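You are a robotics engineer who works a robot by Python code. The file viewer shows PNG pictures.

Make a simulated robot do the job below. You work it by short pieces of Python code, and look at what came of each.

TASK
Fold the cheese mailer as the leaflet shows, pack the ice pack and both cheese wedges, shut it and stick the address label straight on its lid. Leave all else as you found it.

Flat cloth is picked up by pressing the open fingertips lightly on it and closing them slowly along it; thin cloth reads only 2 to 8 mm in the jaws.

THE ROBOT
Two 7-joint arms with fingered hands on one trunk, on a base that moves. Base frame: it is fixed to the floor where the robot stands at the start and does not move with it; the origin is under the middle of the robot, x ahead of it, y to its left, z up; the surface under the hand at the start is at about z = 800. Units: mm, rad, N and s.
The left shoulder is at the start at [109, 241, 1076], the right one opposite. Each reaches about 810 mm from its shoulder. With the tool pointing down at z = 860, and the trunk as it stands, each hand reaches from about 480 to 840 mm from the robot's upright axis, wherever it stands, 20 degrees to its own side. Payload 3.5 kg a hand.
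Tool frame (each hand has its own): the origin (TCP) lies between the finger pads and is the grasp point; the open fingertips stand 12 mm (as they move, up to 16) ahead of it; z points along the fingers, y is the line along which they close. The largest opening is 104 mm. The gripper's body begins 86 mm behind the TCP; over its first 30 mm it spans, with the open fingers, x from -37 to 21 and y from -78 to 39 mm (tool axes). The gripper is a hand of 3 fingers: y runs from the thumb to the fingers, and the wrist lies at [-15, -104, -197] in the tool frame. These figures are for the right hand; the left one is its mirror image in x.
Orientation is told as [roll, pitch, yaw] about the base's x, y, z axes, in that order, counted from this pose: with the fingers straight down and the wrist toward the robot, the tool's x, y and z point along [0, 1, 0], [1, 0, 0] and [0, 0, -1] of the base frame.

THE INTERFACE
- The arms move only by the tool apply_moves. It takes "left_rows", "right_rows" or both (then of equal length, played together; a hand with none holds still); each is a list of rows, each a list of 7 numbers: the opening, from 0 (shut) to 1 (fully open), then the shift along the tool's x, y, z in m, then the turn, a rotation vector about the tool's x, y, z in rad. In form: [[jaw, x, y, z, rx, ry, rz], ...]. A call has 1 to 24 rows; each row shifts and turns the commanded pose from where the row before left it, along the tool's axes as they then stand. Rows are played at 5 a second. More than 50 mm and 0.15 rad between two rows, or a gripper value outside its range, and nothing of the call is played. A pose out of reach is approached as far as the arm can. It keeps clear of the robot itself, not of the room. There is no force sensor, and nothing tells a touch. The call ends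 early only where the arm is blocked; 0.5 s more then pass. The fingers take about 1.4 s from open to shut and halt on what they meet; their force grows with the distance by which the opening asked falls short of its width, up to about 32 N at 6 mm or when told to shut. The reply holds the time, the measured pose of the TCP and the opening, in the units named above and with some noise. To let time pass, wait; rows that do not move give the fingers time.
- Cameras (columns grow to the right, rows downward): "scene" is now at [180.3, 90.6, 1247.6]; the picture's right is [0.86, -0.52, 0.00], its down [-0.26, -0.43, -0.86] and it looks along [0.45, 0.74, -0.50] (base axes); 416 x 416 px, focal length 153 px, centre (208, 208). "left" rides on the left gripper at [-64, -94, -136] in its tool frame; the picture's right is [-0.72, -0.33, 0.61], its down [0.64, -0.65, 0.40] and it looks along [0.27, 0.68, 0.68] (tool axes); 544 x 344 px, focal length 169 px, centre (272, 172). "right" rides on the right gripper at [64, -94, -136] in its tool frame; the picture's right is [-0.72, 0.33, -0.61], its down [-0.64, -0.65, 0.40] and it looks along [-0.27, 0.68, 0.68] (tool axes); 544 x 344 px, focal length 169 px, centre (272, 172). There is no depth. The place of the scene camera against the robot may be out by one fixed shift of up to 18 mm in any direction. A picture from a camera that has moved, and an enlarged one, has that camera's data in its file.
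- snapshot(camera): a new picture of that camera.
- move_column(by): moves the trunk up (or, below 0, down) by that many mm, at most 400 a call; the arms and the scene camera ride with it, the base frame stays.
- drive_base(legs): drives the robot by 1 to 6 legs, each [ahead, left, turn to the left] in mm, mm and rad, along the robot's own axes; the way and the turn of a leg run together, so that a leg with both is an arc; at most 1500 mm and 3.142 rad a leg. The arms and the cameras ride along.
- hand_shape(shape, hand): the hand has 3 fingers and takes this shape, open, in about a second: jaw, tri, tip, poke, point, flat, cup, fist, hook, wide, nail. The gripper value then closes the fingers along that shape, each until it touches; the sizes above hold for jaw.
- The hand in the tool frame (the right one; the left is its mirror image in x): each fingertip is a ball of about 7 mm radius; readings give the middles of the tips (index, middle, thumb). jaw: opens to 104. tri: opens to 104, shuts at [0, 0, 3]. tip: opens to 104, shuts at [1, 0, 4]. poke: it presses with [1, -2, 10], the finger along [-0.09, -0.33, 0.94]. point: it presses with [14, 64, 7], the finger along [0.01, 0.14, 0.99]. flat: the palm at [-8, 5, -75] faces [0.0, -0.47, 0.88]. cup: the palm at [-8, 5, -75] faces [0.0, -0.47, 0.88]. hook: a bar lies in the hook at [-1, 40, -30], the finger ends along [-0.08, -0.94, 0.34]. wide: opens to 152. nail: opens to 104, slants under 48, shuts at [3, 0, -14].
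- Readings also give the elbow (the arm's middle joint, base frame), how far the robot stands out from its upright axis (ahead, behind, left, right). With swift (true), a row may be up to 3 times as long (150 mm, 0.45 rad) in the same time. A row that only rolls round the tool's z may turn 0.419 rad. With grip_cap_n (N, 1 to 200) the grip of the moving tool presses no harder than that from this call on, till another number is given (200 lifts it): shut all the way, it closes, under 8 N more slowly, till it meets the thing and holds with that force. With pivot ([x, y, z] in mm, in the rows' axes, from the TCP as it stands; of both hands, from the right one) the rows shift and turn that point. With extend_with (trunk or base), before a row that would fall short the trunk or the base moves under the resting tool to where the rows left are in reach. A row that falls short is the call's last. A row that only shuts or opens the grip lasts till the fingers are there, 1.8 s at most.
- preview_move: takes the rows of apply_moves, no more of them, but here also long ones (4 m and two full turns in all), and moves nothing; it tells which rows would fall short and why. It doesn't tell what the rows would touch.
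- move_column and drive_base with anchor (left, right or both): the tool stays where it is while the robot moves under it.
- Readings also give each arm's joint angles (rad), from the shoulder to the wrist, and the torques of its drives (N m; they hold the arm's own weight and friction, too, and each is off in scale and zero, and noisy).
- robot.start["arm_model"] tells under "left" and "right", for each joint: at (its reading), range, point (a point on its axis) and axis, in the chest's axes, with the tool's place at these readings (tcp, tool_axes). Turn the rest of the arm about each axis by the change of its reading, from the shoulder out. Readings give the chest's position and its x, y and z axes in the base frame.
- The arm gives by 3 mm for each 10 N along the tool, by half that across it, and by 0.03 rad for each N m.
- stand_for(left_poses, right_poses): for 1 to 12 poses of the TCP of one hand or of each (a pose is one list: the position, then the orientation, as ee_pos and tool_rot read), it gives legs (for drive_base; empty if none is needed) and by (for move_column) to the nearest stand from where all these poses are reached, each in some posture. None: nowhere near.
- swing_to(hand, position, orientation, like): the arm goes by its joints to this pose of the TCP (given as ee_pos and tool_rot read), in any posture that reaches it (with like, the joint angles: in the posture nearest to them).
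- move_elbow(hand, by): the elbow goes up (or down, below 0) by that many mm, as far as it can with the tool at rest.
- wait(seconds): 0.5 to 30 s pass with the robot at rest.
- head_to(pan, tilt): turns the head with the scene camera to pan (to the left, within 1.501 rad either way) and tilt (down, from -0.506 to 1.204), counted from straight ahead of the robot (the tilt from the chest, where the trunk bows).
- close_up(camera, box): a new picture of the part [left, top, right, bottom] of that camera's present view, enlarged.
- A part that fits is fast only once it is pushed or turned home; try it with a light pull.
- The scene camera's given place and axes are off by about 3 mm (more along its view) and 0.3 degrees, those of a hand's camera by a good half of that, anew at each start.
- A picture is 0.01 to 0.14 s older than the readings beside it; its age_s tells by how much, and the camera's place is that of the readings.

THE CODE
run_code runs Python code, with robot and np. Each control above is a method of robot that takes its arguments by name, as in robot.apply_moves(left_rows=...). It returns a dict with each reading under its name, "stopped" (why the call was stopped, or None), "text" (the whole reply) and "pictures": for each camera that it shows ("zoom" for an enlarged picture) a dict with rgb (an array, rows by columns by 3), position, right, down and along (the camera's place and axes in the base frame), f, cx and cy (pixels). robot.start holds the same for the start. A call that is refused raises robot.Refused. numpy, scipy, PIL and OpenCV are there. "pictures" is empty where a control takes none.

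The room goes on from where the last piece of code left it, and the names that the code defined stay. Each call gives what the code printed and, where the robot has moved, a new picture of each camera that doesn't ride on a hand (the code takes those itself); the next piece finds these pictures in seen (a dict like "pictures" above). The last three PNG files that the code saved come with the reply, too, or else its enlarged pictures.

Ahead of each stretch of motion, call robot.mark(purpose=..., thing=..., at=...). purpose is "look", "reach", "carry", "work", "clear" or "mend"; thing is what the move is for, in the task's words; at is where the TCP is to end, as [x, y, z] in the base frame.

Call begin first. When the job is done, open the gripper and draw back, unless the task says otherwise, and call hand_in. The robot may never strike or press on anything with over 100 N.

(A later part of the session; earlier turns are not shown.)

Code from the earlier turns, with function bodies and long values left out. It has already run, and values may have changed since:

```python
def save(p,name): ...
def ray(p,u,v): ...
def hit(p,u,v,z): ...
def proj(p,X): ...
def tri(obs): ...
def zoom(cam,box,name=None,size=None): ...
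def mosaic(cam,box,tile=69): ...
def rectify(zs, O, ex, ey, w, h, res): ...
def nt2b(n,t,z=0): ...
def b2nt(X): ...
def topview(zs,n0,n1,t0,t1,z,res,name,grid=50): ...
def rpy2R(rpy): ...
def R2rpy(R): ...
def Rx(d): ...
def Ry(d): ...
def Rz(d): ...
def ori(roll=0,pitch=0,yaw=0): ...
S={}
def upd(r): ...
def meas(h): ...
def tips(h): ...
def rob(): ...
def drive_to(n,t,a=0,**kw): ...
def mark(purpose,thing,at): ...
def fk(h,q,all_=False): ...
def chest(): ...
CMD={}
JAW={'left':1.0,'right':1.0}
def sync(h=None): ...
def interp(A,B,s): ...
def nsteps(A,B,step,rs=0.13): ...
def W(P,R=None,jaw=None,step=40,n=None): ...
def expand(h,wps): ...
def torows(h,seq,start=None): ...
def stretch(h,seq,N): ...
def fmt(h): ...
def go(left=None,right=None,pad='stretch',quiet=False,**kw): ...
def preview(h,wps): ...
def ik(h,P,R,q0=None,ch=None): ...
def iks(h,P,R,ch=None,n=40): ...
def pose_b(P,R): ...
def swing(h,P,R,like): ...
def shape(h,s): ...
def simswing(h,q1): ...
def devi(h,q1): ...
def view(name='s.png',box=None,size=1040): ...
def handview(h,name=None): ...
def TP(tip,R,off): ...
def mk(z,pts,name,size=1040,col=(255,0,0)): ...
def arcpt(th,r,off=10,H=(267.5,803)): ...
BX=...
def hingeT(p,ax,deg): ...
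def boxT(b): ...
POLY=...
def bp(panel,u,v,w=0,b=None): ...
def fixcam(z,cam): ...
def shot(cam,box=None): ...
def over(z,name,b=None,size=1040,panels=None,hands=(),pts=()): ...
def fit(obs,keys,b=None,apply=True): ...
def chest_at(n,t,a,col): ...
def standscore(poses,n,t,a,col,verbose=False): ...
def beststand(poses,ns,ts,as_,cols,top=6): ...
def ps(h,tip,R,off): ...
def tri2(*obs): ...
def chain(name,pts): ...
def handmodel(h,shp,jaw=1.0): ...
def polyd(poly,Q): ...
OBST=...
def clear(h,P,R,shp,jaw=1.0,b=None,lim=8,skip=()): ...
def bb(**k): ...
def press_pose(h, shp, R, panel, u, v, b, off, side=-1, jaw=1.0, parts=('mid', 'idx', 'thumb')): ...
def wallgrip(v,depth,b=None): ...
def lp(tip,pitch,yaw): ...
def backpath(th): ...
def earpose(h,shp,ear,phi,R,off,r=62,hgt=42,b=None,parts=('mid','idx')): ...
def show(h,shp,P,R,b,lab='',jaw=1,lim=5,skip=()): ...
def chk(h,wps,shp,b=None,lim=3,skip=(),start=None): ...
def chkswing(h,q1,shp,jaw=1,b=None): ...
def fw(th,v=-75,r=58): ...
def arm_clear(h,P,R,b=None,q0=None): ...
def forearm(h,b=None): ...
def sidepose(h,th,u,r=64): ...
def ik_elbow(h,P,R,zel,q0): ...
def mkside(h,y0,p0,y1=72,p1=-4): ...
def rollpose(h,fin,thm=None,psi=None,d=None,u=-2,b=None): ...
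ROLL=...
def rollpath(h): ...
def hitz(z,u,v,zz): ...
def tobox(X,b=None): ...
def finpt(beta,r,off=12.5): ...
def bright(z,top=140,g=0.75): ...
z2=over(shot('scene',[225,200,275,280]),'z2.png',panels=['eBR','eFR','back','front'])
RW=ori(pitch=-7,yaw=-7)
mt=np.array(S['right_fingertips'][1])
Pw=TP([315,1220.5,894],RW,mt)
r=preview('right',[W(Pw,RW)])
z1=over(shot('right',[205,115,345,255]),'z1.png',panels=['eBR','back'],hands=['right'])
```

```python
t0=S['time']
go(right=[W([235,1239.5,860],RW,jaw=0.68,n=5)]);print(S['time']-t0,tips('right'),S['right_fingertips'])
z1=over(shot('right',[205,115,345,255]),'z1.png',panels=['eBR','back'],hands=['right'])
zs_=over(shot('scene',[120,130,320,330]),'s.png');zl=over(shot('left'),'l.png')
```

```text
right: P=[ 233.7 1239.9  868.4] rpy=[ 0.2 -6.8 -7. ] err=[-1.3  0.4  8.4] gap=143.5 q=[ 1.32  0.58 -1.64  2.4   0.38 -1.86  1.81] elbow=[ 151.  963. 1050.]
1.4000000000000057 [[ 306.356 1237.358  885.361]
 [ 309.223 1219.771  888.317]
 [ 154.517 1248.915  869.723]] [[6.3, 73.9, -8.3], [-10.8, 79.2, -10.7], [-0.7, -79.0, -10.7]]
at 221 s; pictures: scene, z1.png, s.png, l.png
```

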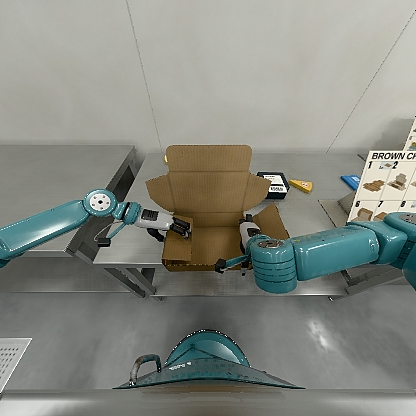

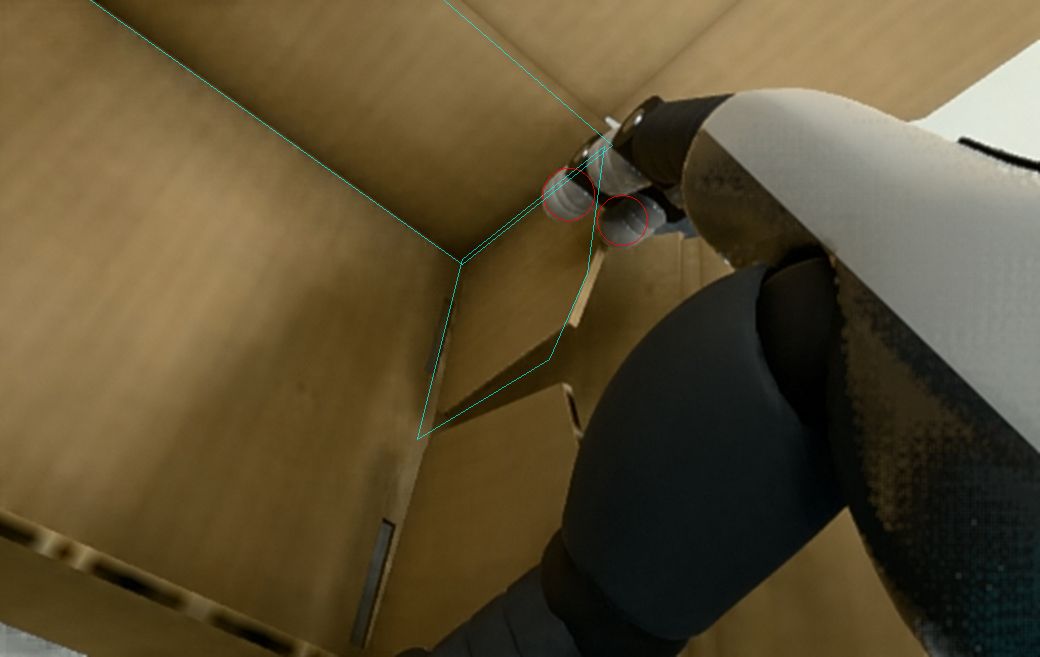

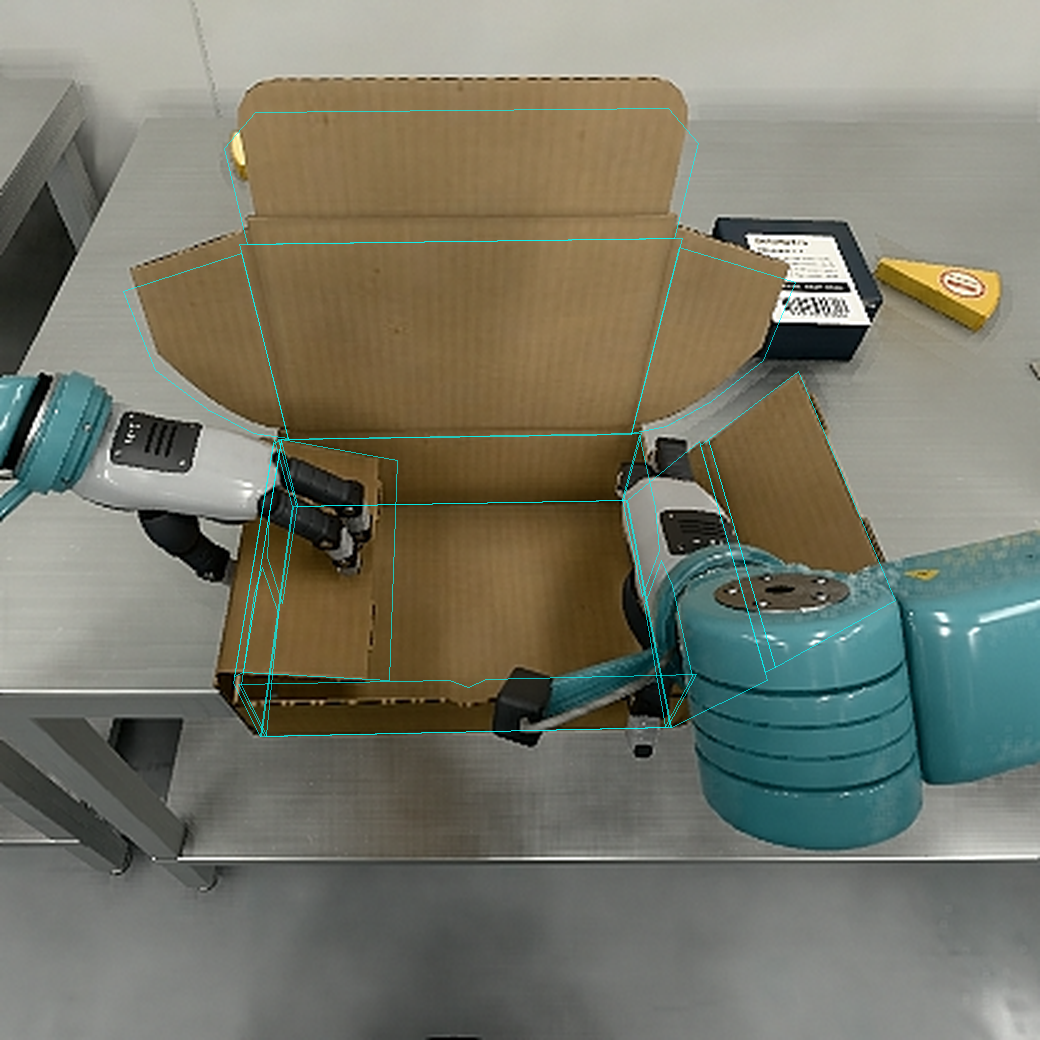

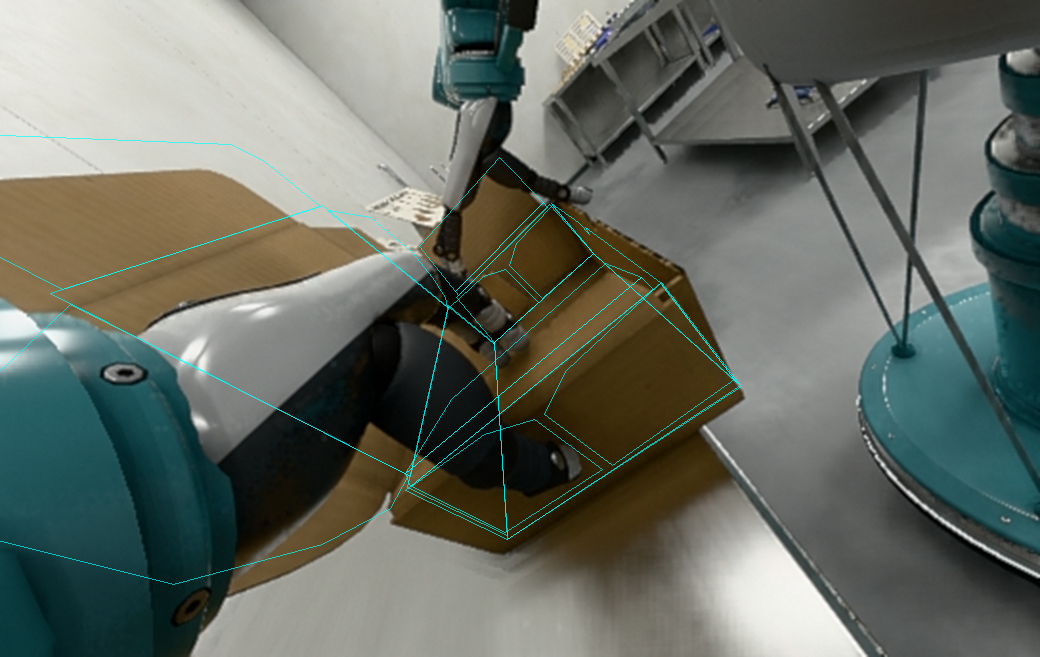

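```python
mt=np.array(S['right_fingertips'][1]);tipc=CMD['right'][0]+CMD['right'][1]@mt;print(tipc)
RW2=ori(pitch=-1.5,yaw=-7)
go(right=[W(TP(tipc+[-2,1,1],RW2,mt),RW2,jaw=0.93,n=3),W(TP(tipc+[-12,1.5,-2],RW2,mt),RW2,step=4)]);print(tips('right'),S['right_fingertips'])
def finpt(beta,r,off=12.5):
    a=np.radians(beta);return np.array([1.0,80])+r*np.array([np.sin(a),np.cos(a)])+off*np.array([-np.cos(a),np.sin(a)])
z1=over(shot('right',[205,115,345,255]),'z1.png',panels=['eBR','back'],hands=['right'])
zs_=over(shot('scene',[120,130,320,330]),'s.png')
```

```text
[ 310.413 1219.359  880.272]
right: P=[ 223.5 1241.4  869. ] rpy=[-0.2 -2.8 -7.3] err=[2.1 0.2 3.5] gap=142.1 q=[ 1.31  0.58 -1.6   2.41  0.47 -1.88  1.8 ] elbow=[ 150.  966. 1047.]
[[ 300.105 1237.527  882.061]
 [ 301.72  1221.396  883.3  ]
 [ 144.665 1252.032  874.687]] [[5.8, 77.0, -9.4], [-10.0, 80.7, -10.4], [0.5, -79.2, -9.5]]
at 223 s; pictures: scene, z1.png, s.png
```

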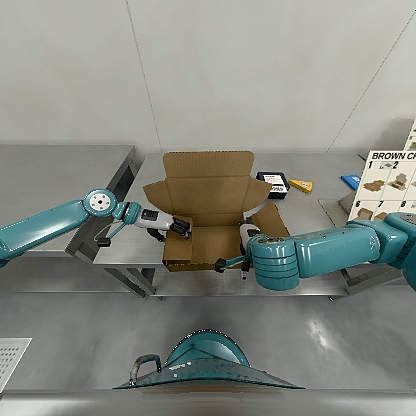

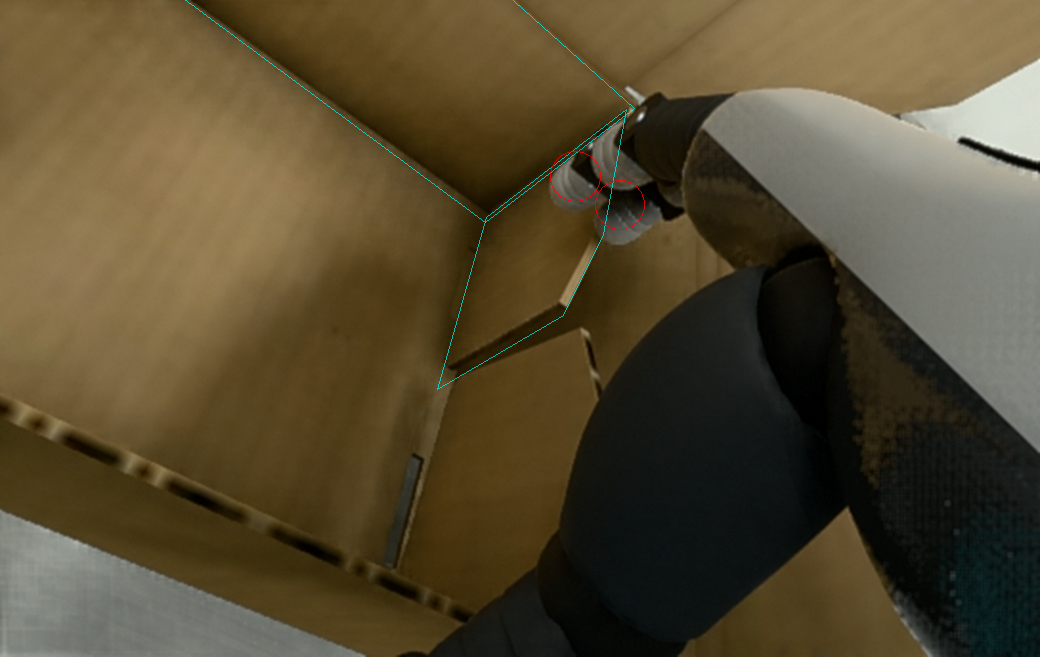

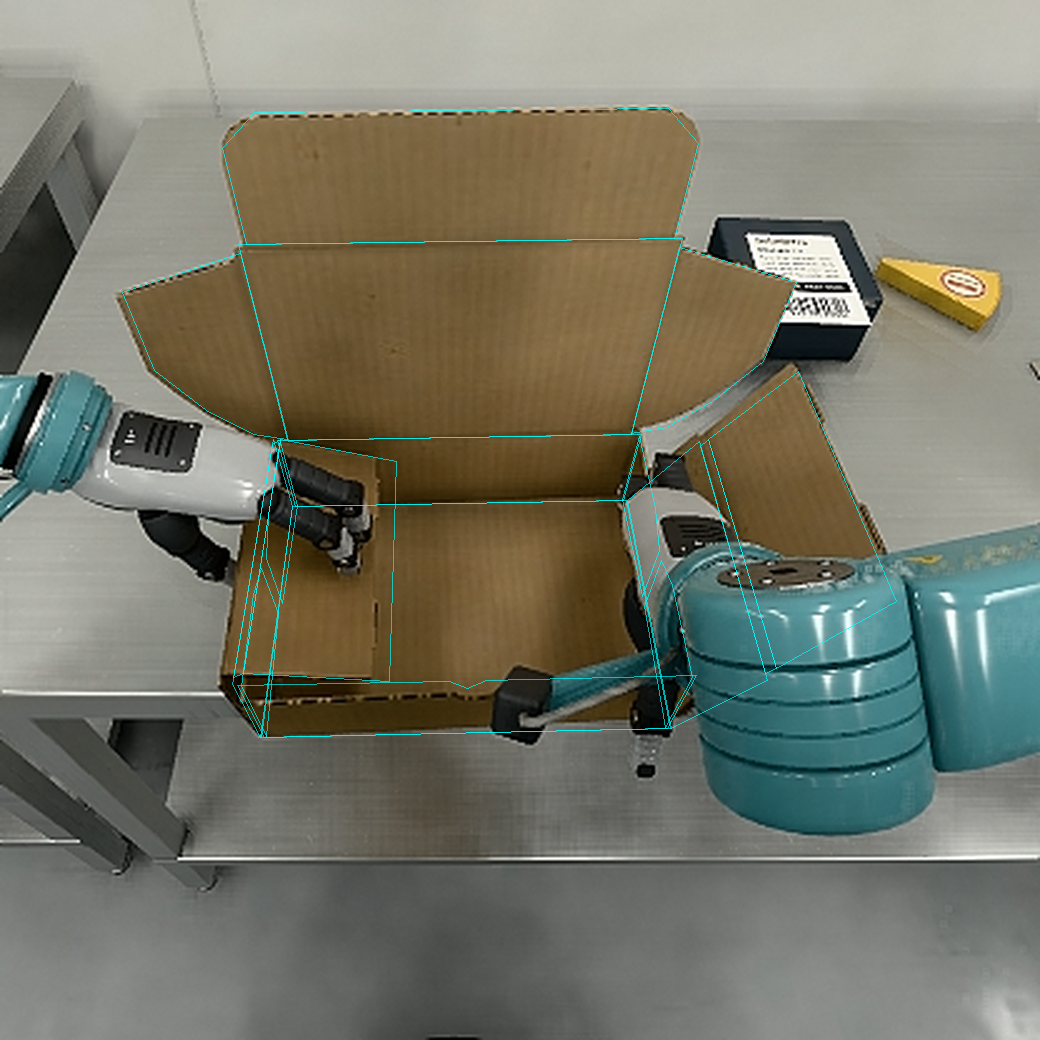

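```python
go(right=[W(CMD['right'][0]+[3,0,1],jaw=0.83,n=4)]);print(tips('right'),S['right_fingertips'])
zs_=over(shot('scene',[120,130,320,330]),'s.png')
```

```text
right: P=[ 225.  1241.6  866.6] rpy=[-0.3 -1.6 -7.1] err=[0.6 0.4 0.1] gap=124.0 q=[ 1.31  0.58 -1.59  2.4   0.49 -1.86  1.79] elbow=[ 150.  966. 1047.]
[[ 293.984 1239.467  871.693]
 [ 293.152 1222.03   870.617]
 [ 157.132 1250.481  868.482]] [[6.4, 68.8, -3.2], [-11.0, 70.1, -2.0], [0.4, -68.4, -3.8]]
at 225 s; pictures: scene, s.png
```

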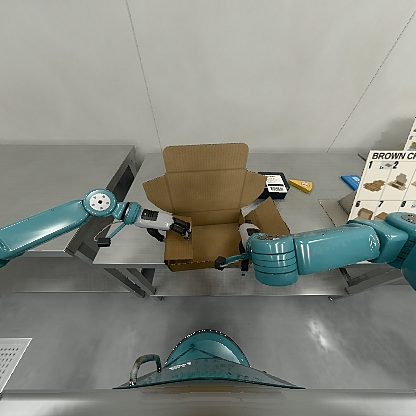

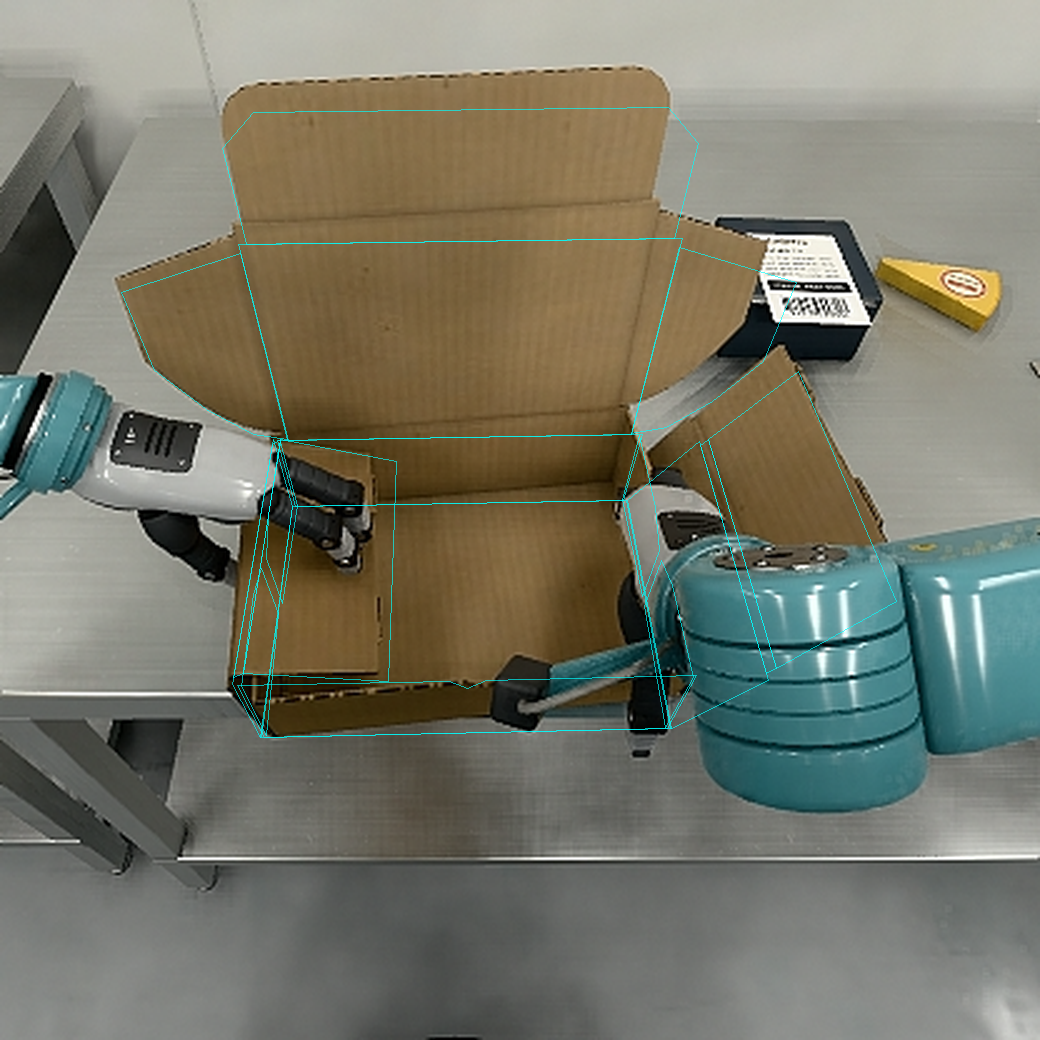

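```python
zr=over(shot('right'),'r.png',panels=[]);zl=over(shot('left'),'l.png',panels=[])
za=over(bright(shot('scene',[155,190,265,300]),200),'z1.png',panels=[])
```

```text
at 225 s; pictures: r.png, l.png, z1.png
```

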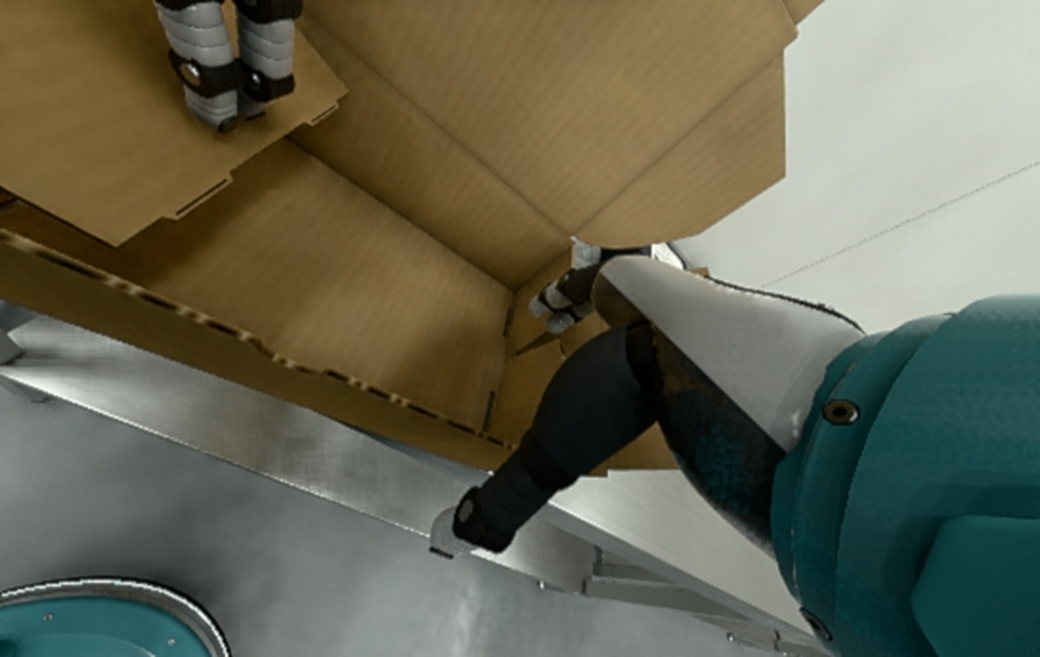

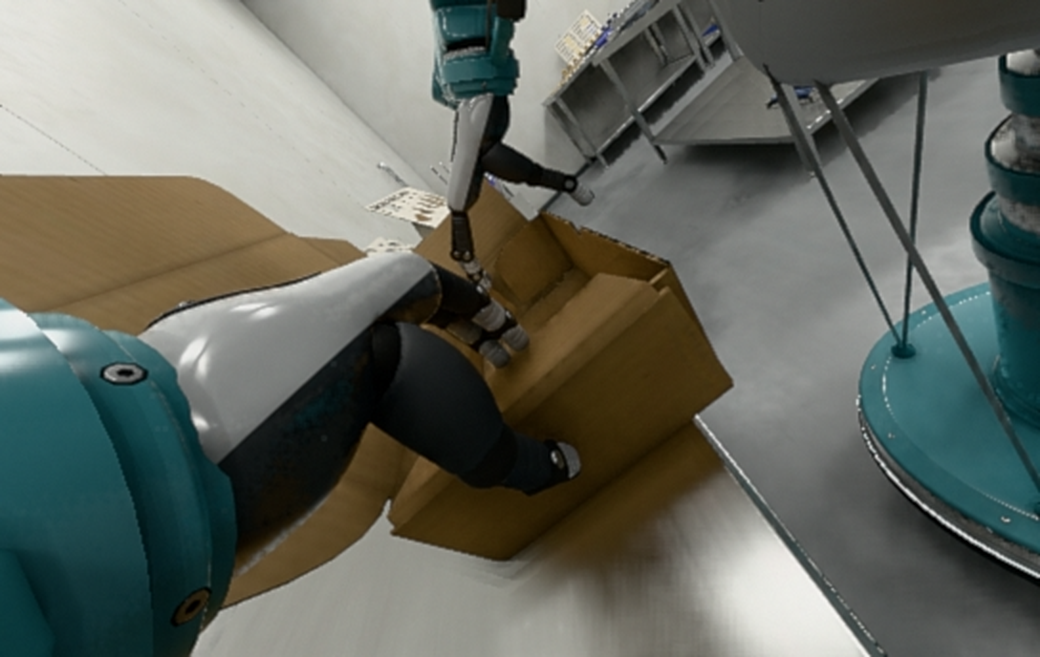

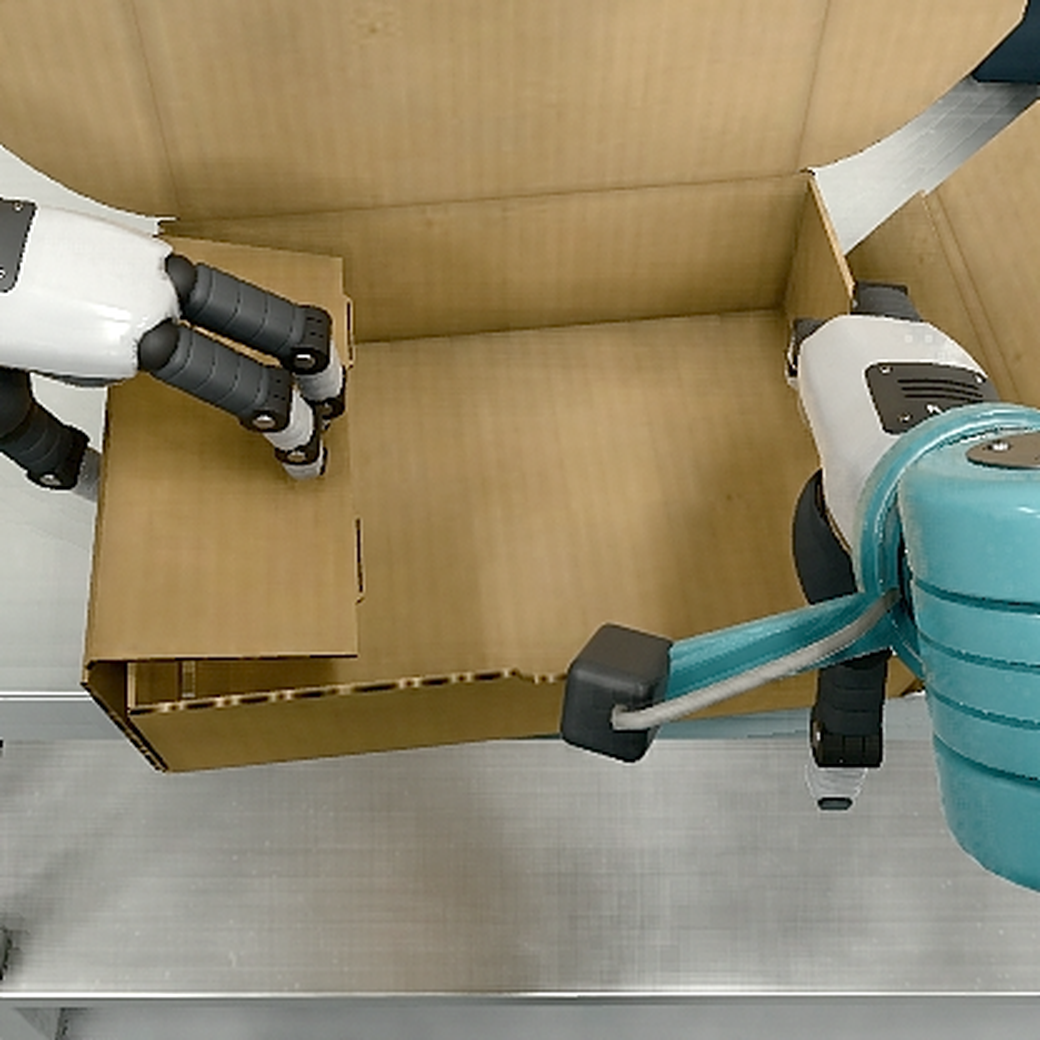

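```python
import inspect
print(BX); print(ROLL)
print(meas('left'),meas('right'))
```

```text
{'n': 264.5, 't': 1342.3, 'yaw': 1.2, 'z': 803, 'tilt': 0, 'roll': -0.0, 'front': 90, 'back': 90, 'eFL': 87.9, 'eFR': 89, 'eBL': 89.2, 'eBR': 89, 'sL': 90, 'sR': 61, 'kL': 53, 'kR': 0, 'iL': 53, 'iR': 0, 'lid': 0, 'dL': 0, 'dR': 0, 'tuck': 0}
[(45, 50, 76), (60, 52, 66), (75, 54, 58), (90, 55, 52), (105, 55, 48), (120, 55, 45), (135, 56, 41), (150, 57, 35), (165, 58, 28), (178, 58, 24)]
(array([ 259.88 , 1451.391,  869.2  ]), array([[ 1.   ,  0.017,  0.004],
       [ 0.017, -0.94 , -0.34 ],
       [-0.002,  0.34 , -0.94 ]])) (array([ 225.033, 1241.595,  866.6  ]), array([[ 0.124,  0.992,  0.027],
       [ 0.992, -0.124, -0.008],
       [-0.005,  0.028, -1.   ]]))
at 225 s; pictures: none, as the robot has not moved
```

```python
za=shot('scene',[155,190,265,300]); over(za,'a.png',b=bb(n=271,t=1340,yaw=4.7,front=82,back=86),hands=('left','right'))
zr=shot('right'); over(zr,'b.png',b=bb(n=271,t=1340,yaw=4.7,front=82,back=86),hands=('left','right'),size=1088)
zl=shot('left'); over(zl,'c.png',b=bb(n=271,t=1340,yaw=4.7,front=82,back=86),hands=('left','right'),size=1088)
print(POLY)
```

```text
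{'base': [(-84, -125), (84, -125), (84, 125), (-84, 125)], 'front': [(-84, -123), (-163, -123), (-163, -10), (-153, 0), (-163, 10), (-163, 123), (-84, 123)], 'back': [(84, -123), (163, -123), (163, 123), (84, 123)], 'lid': [(163, -116), (325, -116), (325, 116), (163, 116)], 'tuck': [(325, -112), (380, -112), (398, -94), (398, 94), (380, 112), (325, 112)], 'eFL': [(-86, 121.5), (-86, 202), (-146, 202), (-158, 178), (-161, 121.5)], 'eBL': [(86, 121.5), (86, 202), (146, 202), (158, 178), (161, 121.5)], 'sL': [(-84, 125.5), (-84, 205.5), (84, 205.5), (84, 125.5)], 'kL': [(-80, 205.5), (-80, 213), (80, 213), (80, 205.5)], 'iL': [(-80, 213), (-77, 292), (77, 292), (80, 213)], 'dL': [(164, 116), (170, 138), (195, 163), (232, 186), (294, 186), (319, 116)], 'eFR': [(-86, -121.5), (-86, -202), (-146, -202), (-158, -178), (-161, -121.5)], 'eBR': [(86, -121.5), (86, -202), (146, -202), (158, -178), (161, -121.5)], 'sR': [(-84, -125.5), (-84, -205.5), (84, -205.5), (84, -125.5)], 'kR': [(-80, -205.5), (-80, -213), (80, -213), (80, -205.5)], 'iR': [(-80, -213), (-77, -292), (77, -292), (80, -213)], 'dR': [(164, -116), (170, -138), (195, -163), (232, -186), (294, -186), (319, -116)]}
at 225 s; pictures: a.png, b.png, c.png
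```

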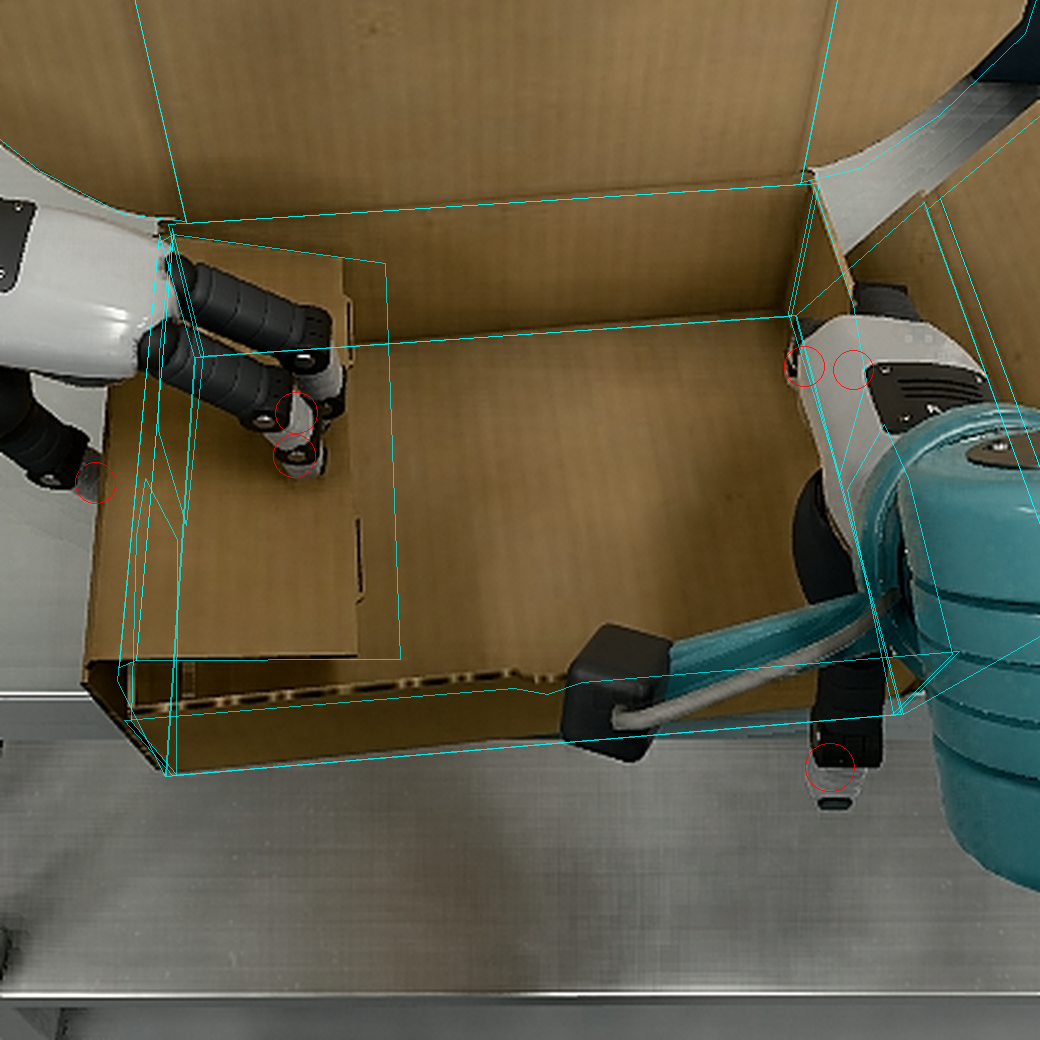

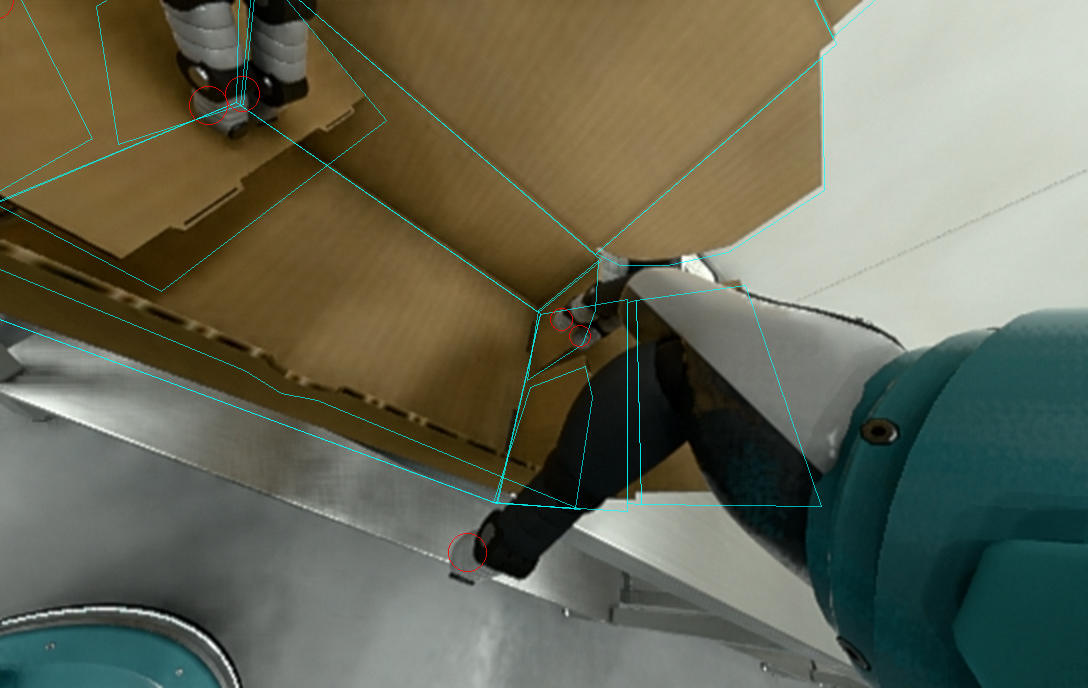

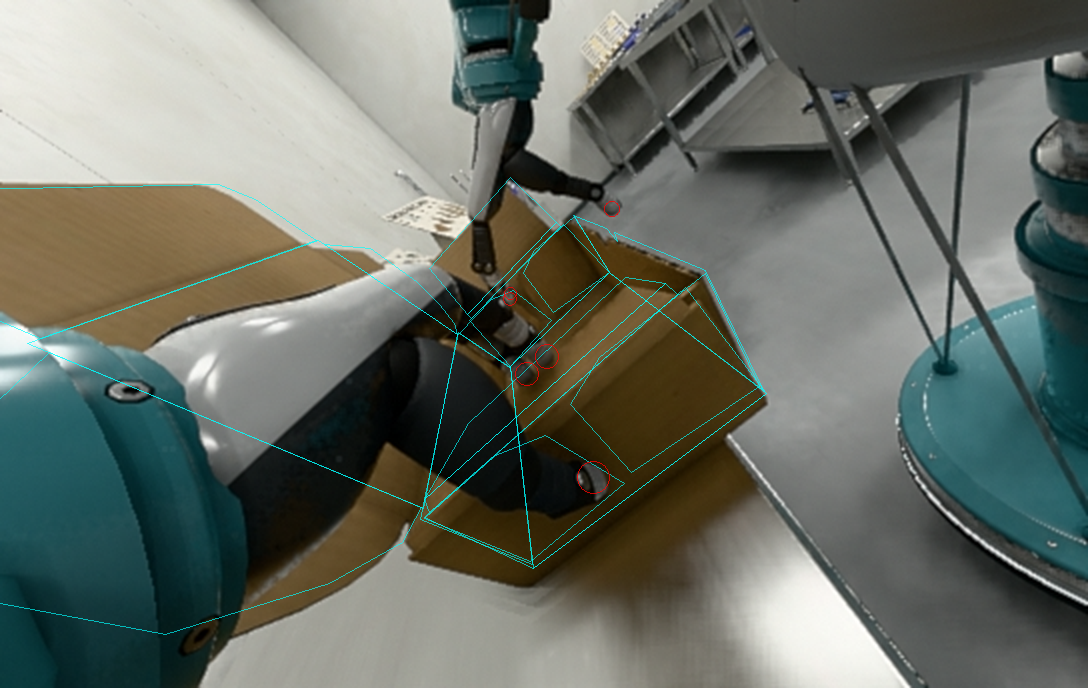

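```python
obs=[(za,'base',(82.5,-121),(784,308)),(za,'back',(163,-123),(808,175)),(za,'back',(163,123),(162,222)),(za,'front',(-163,123),(130,713)),(za,'base',(-85,124),(168,773)),
(zr,'base',(82.5,-121),(539,312)),(zr,'back',(163,-116),(599,251)),(zr,'lid',(325,-116),(821,57)),
(za,'sL',(-84,205.5),(82,683)),(za,'iL',(-77,292),(357,655)),(zr,'iL',(-77,292),(121,257)),(zl,'sL',(84,205.5),(408,555)),(zl,'base',(84,125.5),(530,586)),(zl,'base',(-84,125.5),(767,402))]
BX.update(n=271,t=1340,yaw=4.7,front=82,back=86,sL=82)
fit(obs,['n','t','yaw','front','back','sL','kL','iL'])
over(za,'a.png',hands=('left','right'));over(zr,'b.png',hands=('left','right'),size=1088);over(zl,'c.png',hands=('left','right'),size=1088)
```

```text
{'n': 274.8, 't': 1341.3, 'yaw': 4.9, 'front': 81.1, 'back': 85.3, 'sL': 80.2, 'kL': 74.6, 'iL': 39.8} resid mm [-0.8  1.5  1.8 -0.5  1.3 -2.3 -2.1 -0.1  0.1 -1.6 -2.2 -2.8 -3.6 -0.8
  4.1 -8.3 -3.4 -2.3  0.2 -0.9 -0.6  0.8  4.2 -2.6 -0.4 -7.4 -2.6 -1.6]
at 225 s; pictures: a.png, b.png, c.png
```

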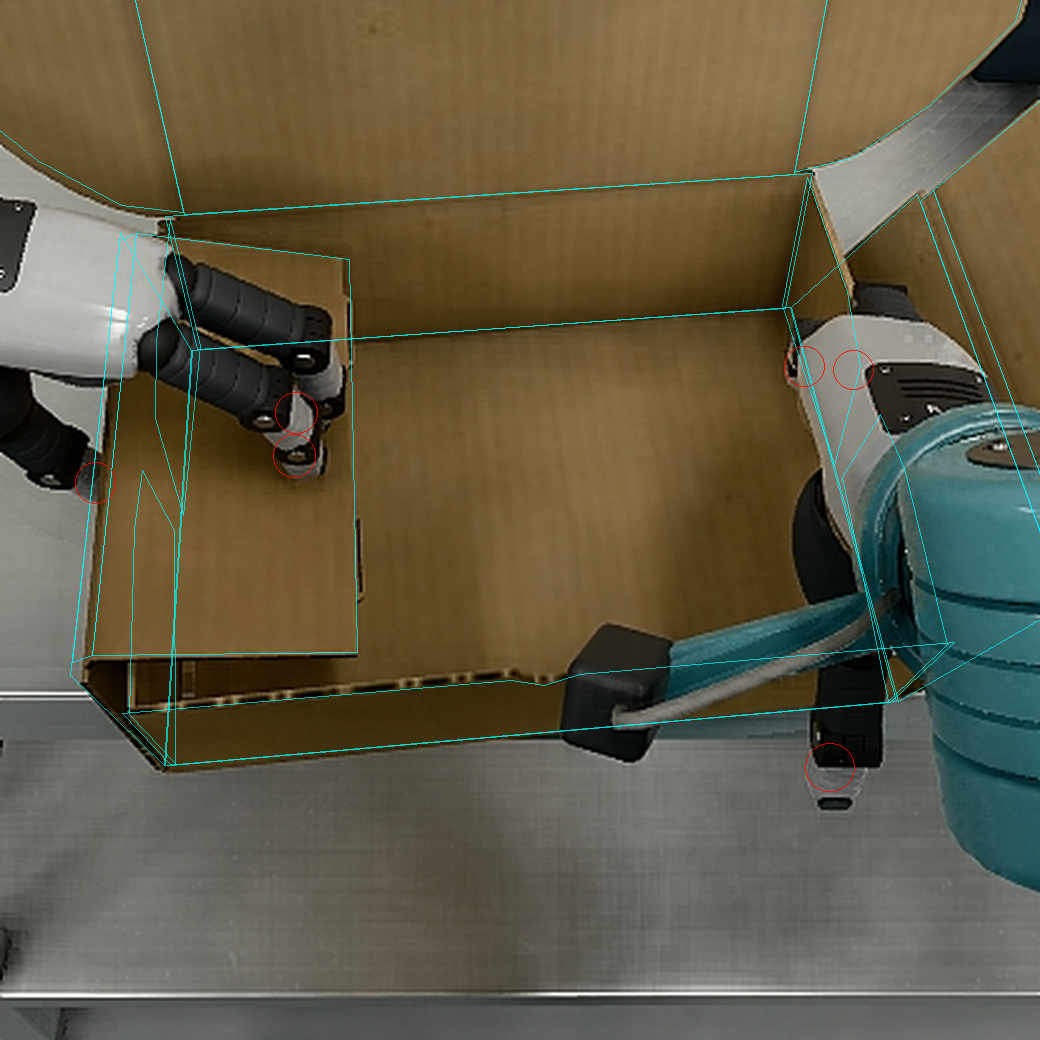

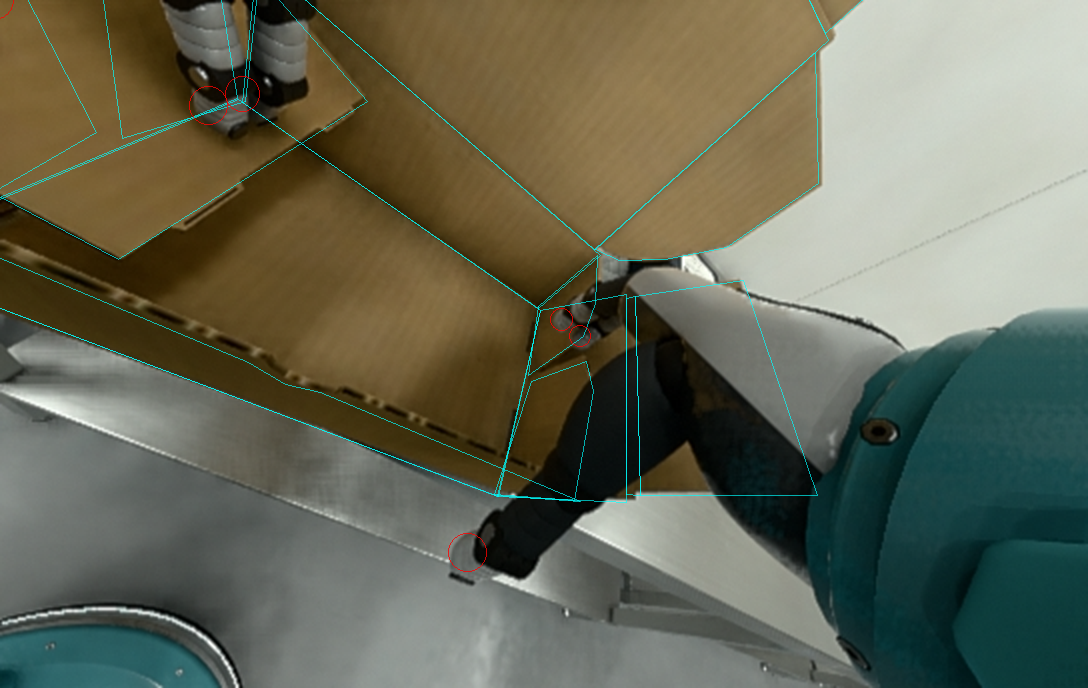

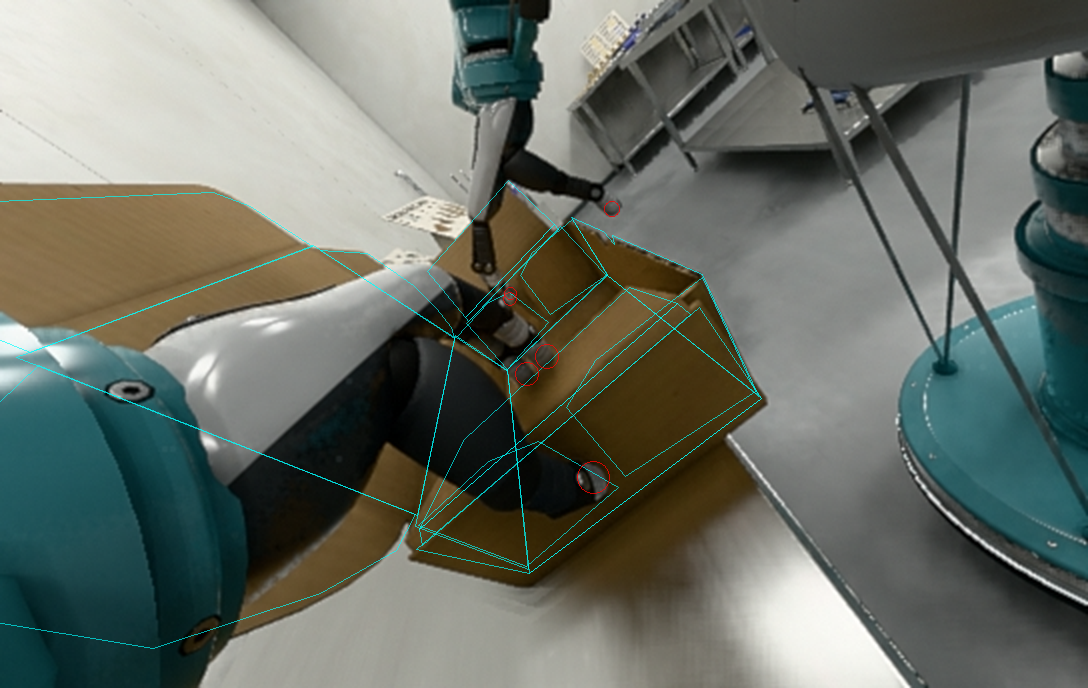

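```python
BX.update(n=273.5,t=1341.3,yaw=4.9,front=81,back=85.3,sL=82,kL=60,iL=53)
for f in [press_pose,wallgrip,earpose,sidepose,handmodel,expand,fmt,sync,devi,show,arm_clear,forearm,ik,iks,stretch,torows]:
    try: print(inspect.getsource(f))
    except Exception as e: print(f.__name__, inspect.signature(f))
print(OBST); print(CMD['left'][0],CMD['right'][0],JAW)
print([tobox(x) for x in tips('left')],[tobox(x) for x in tips('right')])
print({k:v for k,v in S.items() if k not in('pictures','text')})
```

```text
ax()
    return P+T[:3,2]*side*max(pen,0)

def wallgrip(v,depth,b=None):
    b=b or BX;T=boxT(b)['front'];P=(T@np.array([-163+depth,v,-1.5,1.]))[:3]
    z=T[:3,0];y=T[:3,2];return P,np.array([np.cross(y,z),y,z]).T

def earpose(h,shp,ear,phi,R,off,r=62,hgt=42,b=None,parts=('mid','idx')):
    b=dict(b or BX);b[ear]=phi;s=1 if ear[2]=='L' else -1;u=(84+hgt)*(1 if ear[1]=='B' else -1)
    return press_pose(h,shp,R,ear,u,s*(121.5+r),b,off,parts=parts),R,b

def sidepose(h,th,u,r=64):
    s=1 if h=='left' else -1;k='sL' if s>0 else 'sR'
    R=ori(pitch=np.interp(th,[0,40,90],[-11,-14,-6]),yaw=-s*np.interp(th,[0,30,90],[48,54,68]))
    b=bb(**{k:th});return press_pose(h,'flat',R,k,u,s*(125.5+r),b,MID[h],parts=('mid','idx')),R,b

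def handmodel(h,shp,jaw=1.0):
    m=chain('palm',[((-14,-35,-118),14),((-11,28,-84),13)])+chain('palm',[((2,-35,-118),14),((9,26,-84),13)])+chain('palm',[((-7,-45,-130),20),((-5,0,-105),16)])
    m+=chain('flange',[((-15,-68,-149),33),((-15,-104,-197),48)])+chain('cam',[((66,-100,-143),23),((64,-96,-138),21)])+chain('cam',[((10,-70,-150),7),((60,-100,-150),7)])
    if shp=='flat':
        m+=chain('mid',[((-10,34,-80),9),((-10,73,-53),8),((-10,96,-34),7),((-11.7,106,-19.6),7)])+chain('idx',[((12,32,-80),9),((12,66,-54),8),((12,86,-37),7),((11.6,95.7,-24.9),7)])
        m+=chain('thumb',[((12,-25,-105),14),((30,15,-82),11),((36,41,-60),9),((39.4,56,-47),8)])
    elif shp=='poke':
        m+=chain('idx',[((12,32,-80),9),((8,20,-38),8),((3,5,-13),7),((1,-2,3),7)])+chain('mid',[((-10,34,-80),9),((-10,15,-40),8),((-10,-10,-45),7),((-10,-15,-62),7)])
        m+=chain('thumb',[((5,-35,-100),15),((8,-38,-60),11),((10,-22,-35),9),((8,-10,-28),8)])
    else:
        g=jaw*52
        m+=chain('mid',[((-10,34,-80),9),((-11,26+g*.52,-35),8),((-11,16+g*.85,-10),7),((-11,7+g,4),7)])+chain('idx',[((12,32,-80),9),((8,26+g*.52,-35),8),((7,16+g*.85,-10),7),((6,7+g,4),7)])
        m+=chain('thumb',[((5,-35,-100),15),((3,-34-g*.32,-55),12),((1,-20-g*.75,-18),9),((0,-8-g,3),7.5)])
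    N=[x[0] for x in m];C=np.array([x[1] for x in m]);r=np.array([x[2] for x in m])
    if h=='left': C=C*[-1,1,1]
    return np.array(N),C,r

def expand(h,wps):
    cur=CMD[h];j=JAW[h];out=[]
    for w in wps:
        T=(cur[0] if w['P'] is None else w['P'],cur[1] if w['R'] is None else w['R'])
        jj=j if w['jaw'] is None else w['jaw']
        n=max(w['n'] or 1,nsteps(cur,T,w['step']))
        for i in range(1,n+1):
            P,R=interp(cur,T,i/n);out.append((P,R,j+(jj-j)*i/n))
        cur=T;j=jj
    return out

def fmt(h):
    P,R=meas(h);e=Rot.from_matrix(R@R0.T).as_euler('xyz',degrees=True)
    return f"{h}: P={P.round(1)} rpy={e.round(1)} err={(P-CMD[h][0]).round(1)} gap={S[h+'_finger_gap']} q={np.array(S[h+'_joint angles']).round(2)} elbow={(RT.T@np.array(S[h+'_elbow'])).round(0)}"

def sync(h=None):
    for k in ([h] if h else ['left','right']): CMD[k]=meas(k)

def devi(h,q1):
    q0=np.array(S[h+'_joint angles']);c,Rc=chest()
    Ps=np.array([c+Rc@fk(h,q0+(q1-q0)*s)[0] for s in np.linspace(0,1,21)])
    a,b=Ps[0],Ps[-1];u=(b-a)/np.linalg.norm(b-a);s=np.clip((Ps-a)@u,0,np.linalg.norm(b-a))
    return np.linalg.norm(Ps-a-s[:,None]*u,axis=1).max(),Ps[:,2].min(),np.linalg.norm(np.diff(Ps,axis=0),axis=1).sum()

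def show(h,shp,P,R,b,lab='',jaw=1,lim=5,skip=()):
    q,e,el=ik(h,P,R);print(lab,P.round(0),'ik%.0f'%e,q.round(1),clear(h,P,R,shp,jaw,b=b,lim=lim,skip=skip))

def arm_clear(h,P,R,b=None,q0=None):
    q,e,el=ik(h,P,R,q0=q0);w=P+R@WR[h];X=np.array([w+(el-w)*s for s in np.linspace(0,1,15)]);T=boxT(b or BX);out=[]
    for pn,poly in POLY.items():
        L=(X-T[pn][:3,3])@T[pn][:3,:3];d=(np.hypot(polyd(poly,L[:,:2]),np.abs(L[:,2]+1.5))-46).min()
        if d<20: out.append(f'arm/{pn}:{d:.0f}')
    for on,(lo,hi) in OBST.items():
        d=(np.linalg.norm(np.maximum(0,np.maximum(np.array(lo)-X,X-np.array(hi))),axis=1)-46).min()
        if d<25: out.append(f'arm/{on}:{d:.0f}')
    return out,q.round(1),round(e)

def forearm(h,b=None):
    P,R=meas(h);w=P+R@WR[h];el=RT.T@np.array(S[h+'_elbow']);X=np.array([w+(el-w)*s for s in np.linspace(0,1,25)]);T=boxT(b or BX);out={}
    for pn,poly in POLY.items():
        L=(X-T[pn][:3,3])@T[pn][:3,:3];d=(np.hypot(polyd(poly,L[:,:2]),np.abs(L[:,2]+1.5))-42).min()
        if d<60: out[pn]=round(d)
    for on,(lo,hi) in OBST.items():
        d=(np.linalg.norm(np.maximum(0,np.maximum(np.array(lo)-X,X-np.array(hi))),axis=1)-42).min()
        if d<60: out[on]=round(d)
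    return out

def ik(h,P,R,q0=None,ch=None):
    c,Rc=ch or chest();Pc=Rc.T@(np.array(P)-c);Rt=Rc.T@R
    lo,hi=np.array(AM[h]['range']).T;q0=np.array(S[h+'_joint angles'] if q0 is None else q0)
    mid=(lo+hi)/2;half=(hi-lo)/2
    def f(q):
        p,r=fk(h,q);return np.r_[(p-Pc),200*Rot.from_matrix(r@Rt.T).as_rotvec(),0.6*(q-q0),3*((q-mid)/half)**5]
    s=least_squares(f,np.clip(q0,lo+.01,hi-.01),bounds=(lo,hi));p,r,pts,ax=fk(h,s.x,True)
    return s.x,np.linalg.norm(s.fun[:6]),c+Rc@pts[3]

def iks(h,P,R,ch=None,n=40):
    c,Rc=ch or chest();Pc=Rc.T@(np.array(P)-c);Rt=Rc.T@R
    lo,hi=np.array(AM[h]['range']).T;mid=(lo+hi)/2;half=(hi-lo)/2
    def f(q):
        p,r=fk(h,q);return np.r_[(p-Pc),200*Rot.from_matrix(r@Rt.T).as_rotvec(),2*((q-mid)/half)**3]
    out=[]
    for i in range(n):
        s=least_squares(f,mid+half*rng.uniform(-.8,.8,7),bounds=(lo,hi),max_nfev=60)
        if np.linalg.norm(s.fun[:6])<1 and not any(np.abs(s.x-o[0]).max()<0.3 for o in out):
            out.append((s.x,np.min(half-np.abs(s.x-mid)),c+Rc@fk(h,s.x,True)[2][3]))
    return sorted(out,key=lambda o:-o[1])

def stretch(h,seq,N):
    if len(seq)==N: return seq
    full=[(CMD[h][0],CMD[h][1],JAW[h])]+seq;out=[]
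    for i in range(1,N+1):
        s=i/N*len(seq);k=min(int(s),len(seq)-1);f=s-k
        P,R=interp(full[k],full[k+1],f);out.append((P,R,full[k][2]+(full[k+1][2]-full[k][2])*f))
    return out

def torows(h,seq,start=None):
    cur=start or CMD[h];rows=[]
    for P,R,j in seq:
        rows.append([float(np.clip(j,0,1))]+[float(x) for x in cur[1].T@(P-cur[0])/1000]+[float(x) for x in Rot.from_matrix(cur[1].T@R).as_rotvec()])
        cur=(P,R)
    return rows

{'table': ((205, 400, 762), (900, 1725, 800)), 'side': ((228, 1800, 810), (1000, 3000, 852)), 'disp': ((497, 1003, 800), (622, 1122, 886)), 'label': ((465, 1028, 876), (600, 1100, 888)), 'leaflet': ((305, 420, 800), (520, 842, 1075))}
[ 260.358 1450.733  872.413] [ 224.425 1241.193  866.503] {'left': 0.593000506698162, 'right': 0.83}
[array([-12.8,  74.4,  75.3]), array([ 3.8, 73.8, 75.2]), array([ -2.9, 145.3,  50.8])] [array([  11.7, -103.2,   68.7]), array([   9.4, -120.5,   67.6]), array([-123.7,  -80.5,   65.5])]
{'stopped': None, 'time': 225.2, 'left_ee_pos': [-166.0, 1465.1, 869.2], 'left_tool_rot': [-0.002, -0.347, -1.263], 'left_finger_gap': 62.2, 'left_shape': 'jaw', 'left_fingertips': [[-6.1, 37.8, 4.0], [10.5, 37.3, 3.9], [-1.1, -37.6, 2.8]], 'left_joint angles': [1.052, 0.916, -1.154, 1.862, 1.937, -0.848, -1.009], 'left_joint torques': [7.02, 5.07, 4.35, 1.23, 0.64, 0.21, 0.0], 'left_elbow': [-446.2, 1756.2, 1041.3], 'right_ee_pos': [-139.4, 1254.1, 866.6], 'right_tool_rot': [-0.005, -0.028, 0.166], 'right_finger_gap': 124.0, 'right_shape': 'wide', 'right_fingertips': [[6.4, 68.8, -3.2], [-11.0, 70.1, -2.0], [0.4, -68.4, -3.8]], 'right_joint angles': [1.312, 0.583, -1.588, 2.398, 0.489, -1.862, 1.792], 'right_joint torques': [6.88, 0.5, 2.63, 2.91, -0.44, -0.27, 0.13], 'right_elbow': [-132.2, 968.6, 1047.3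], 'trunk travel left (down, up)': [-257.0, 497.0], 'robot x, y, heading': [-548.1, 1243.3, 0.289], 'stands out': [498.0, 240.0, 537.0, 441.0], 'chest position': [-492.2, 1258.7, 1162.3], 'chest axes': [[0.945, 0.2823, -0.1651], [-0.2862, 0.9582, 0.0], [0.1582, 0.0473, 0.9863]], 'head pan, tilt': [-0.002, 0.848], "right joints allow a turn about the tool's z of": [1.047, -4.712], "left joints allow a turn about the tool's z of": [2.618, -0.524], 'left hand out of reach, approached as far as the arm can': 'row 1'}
at 225 s; pictures: none, as the robot has not moved
```

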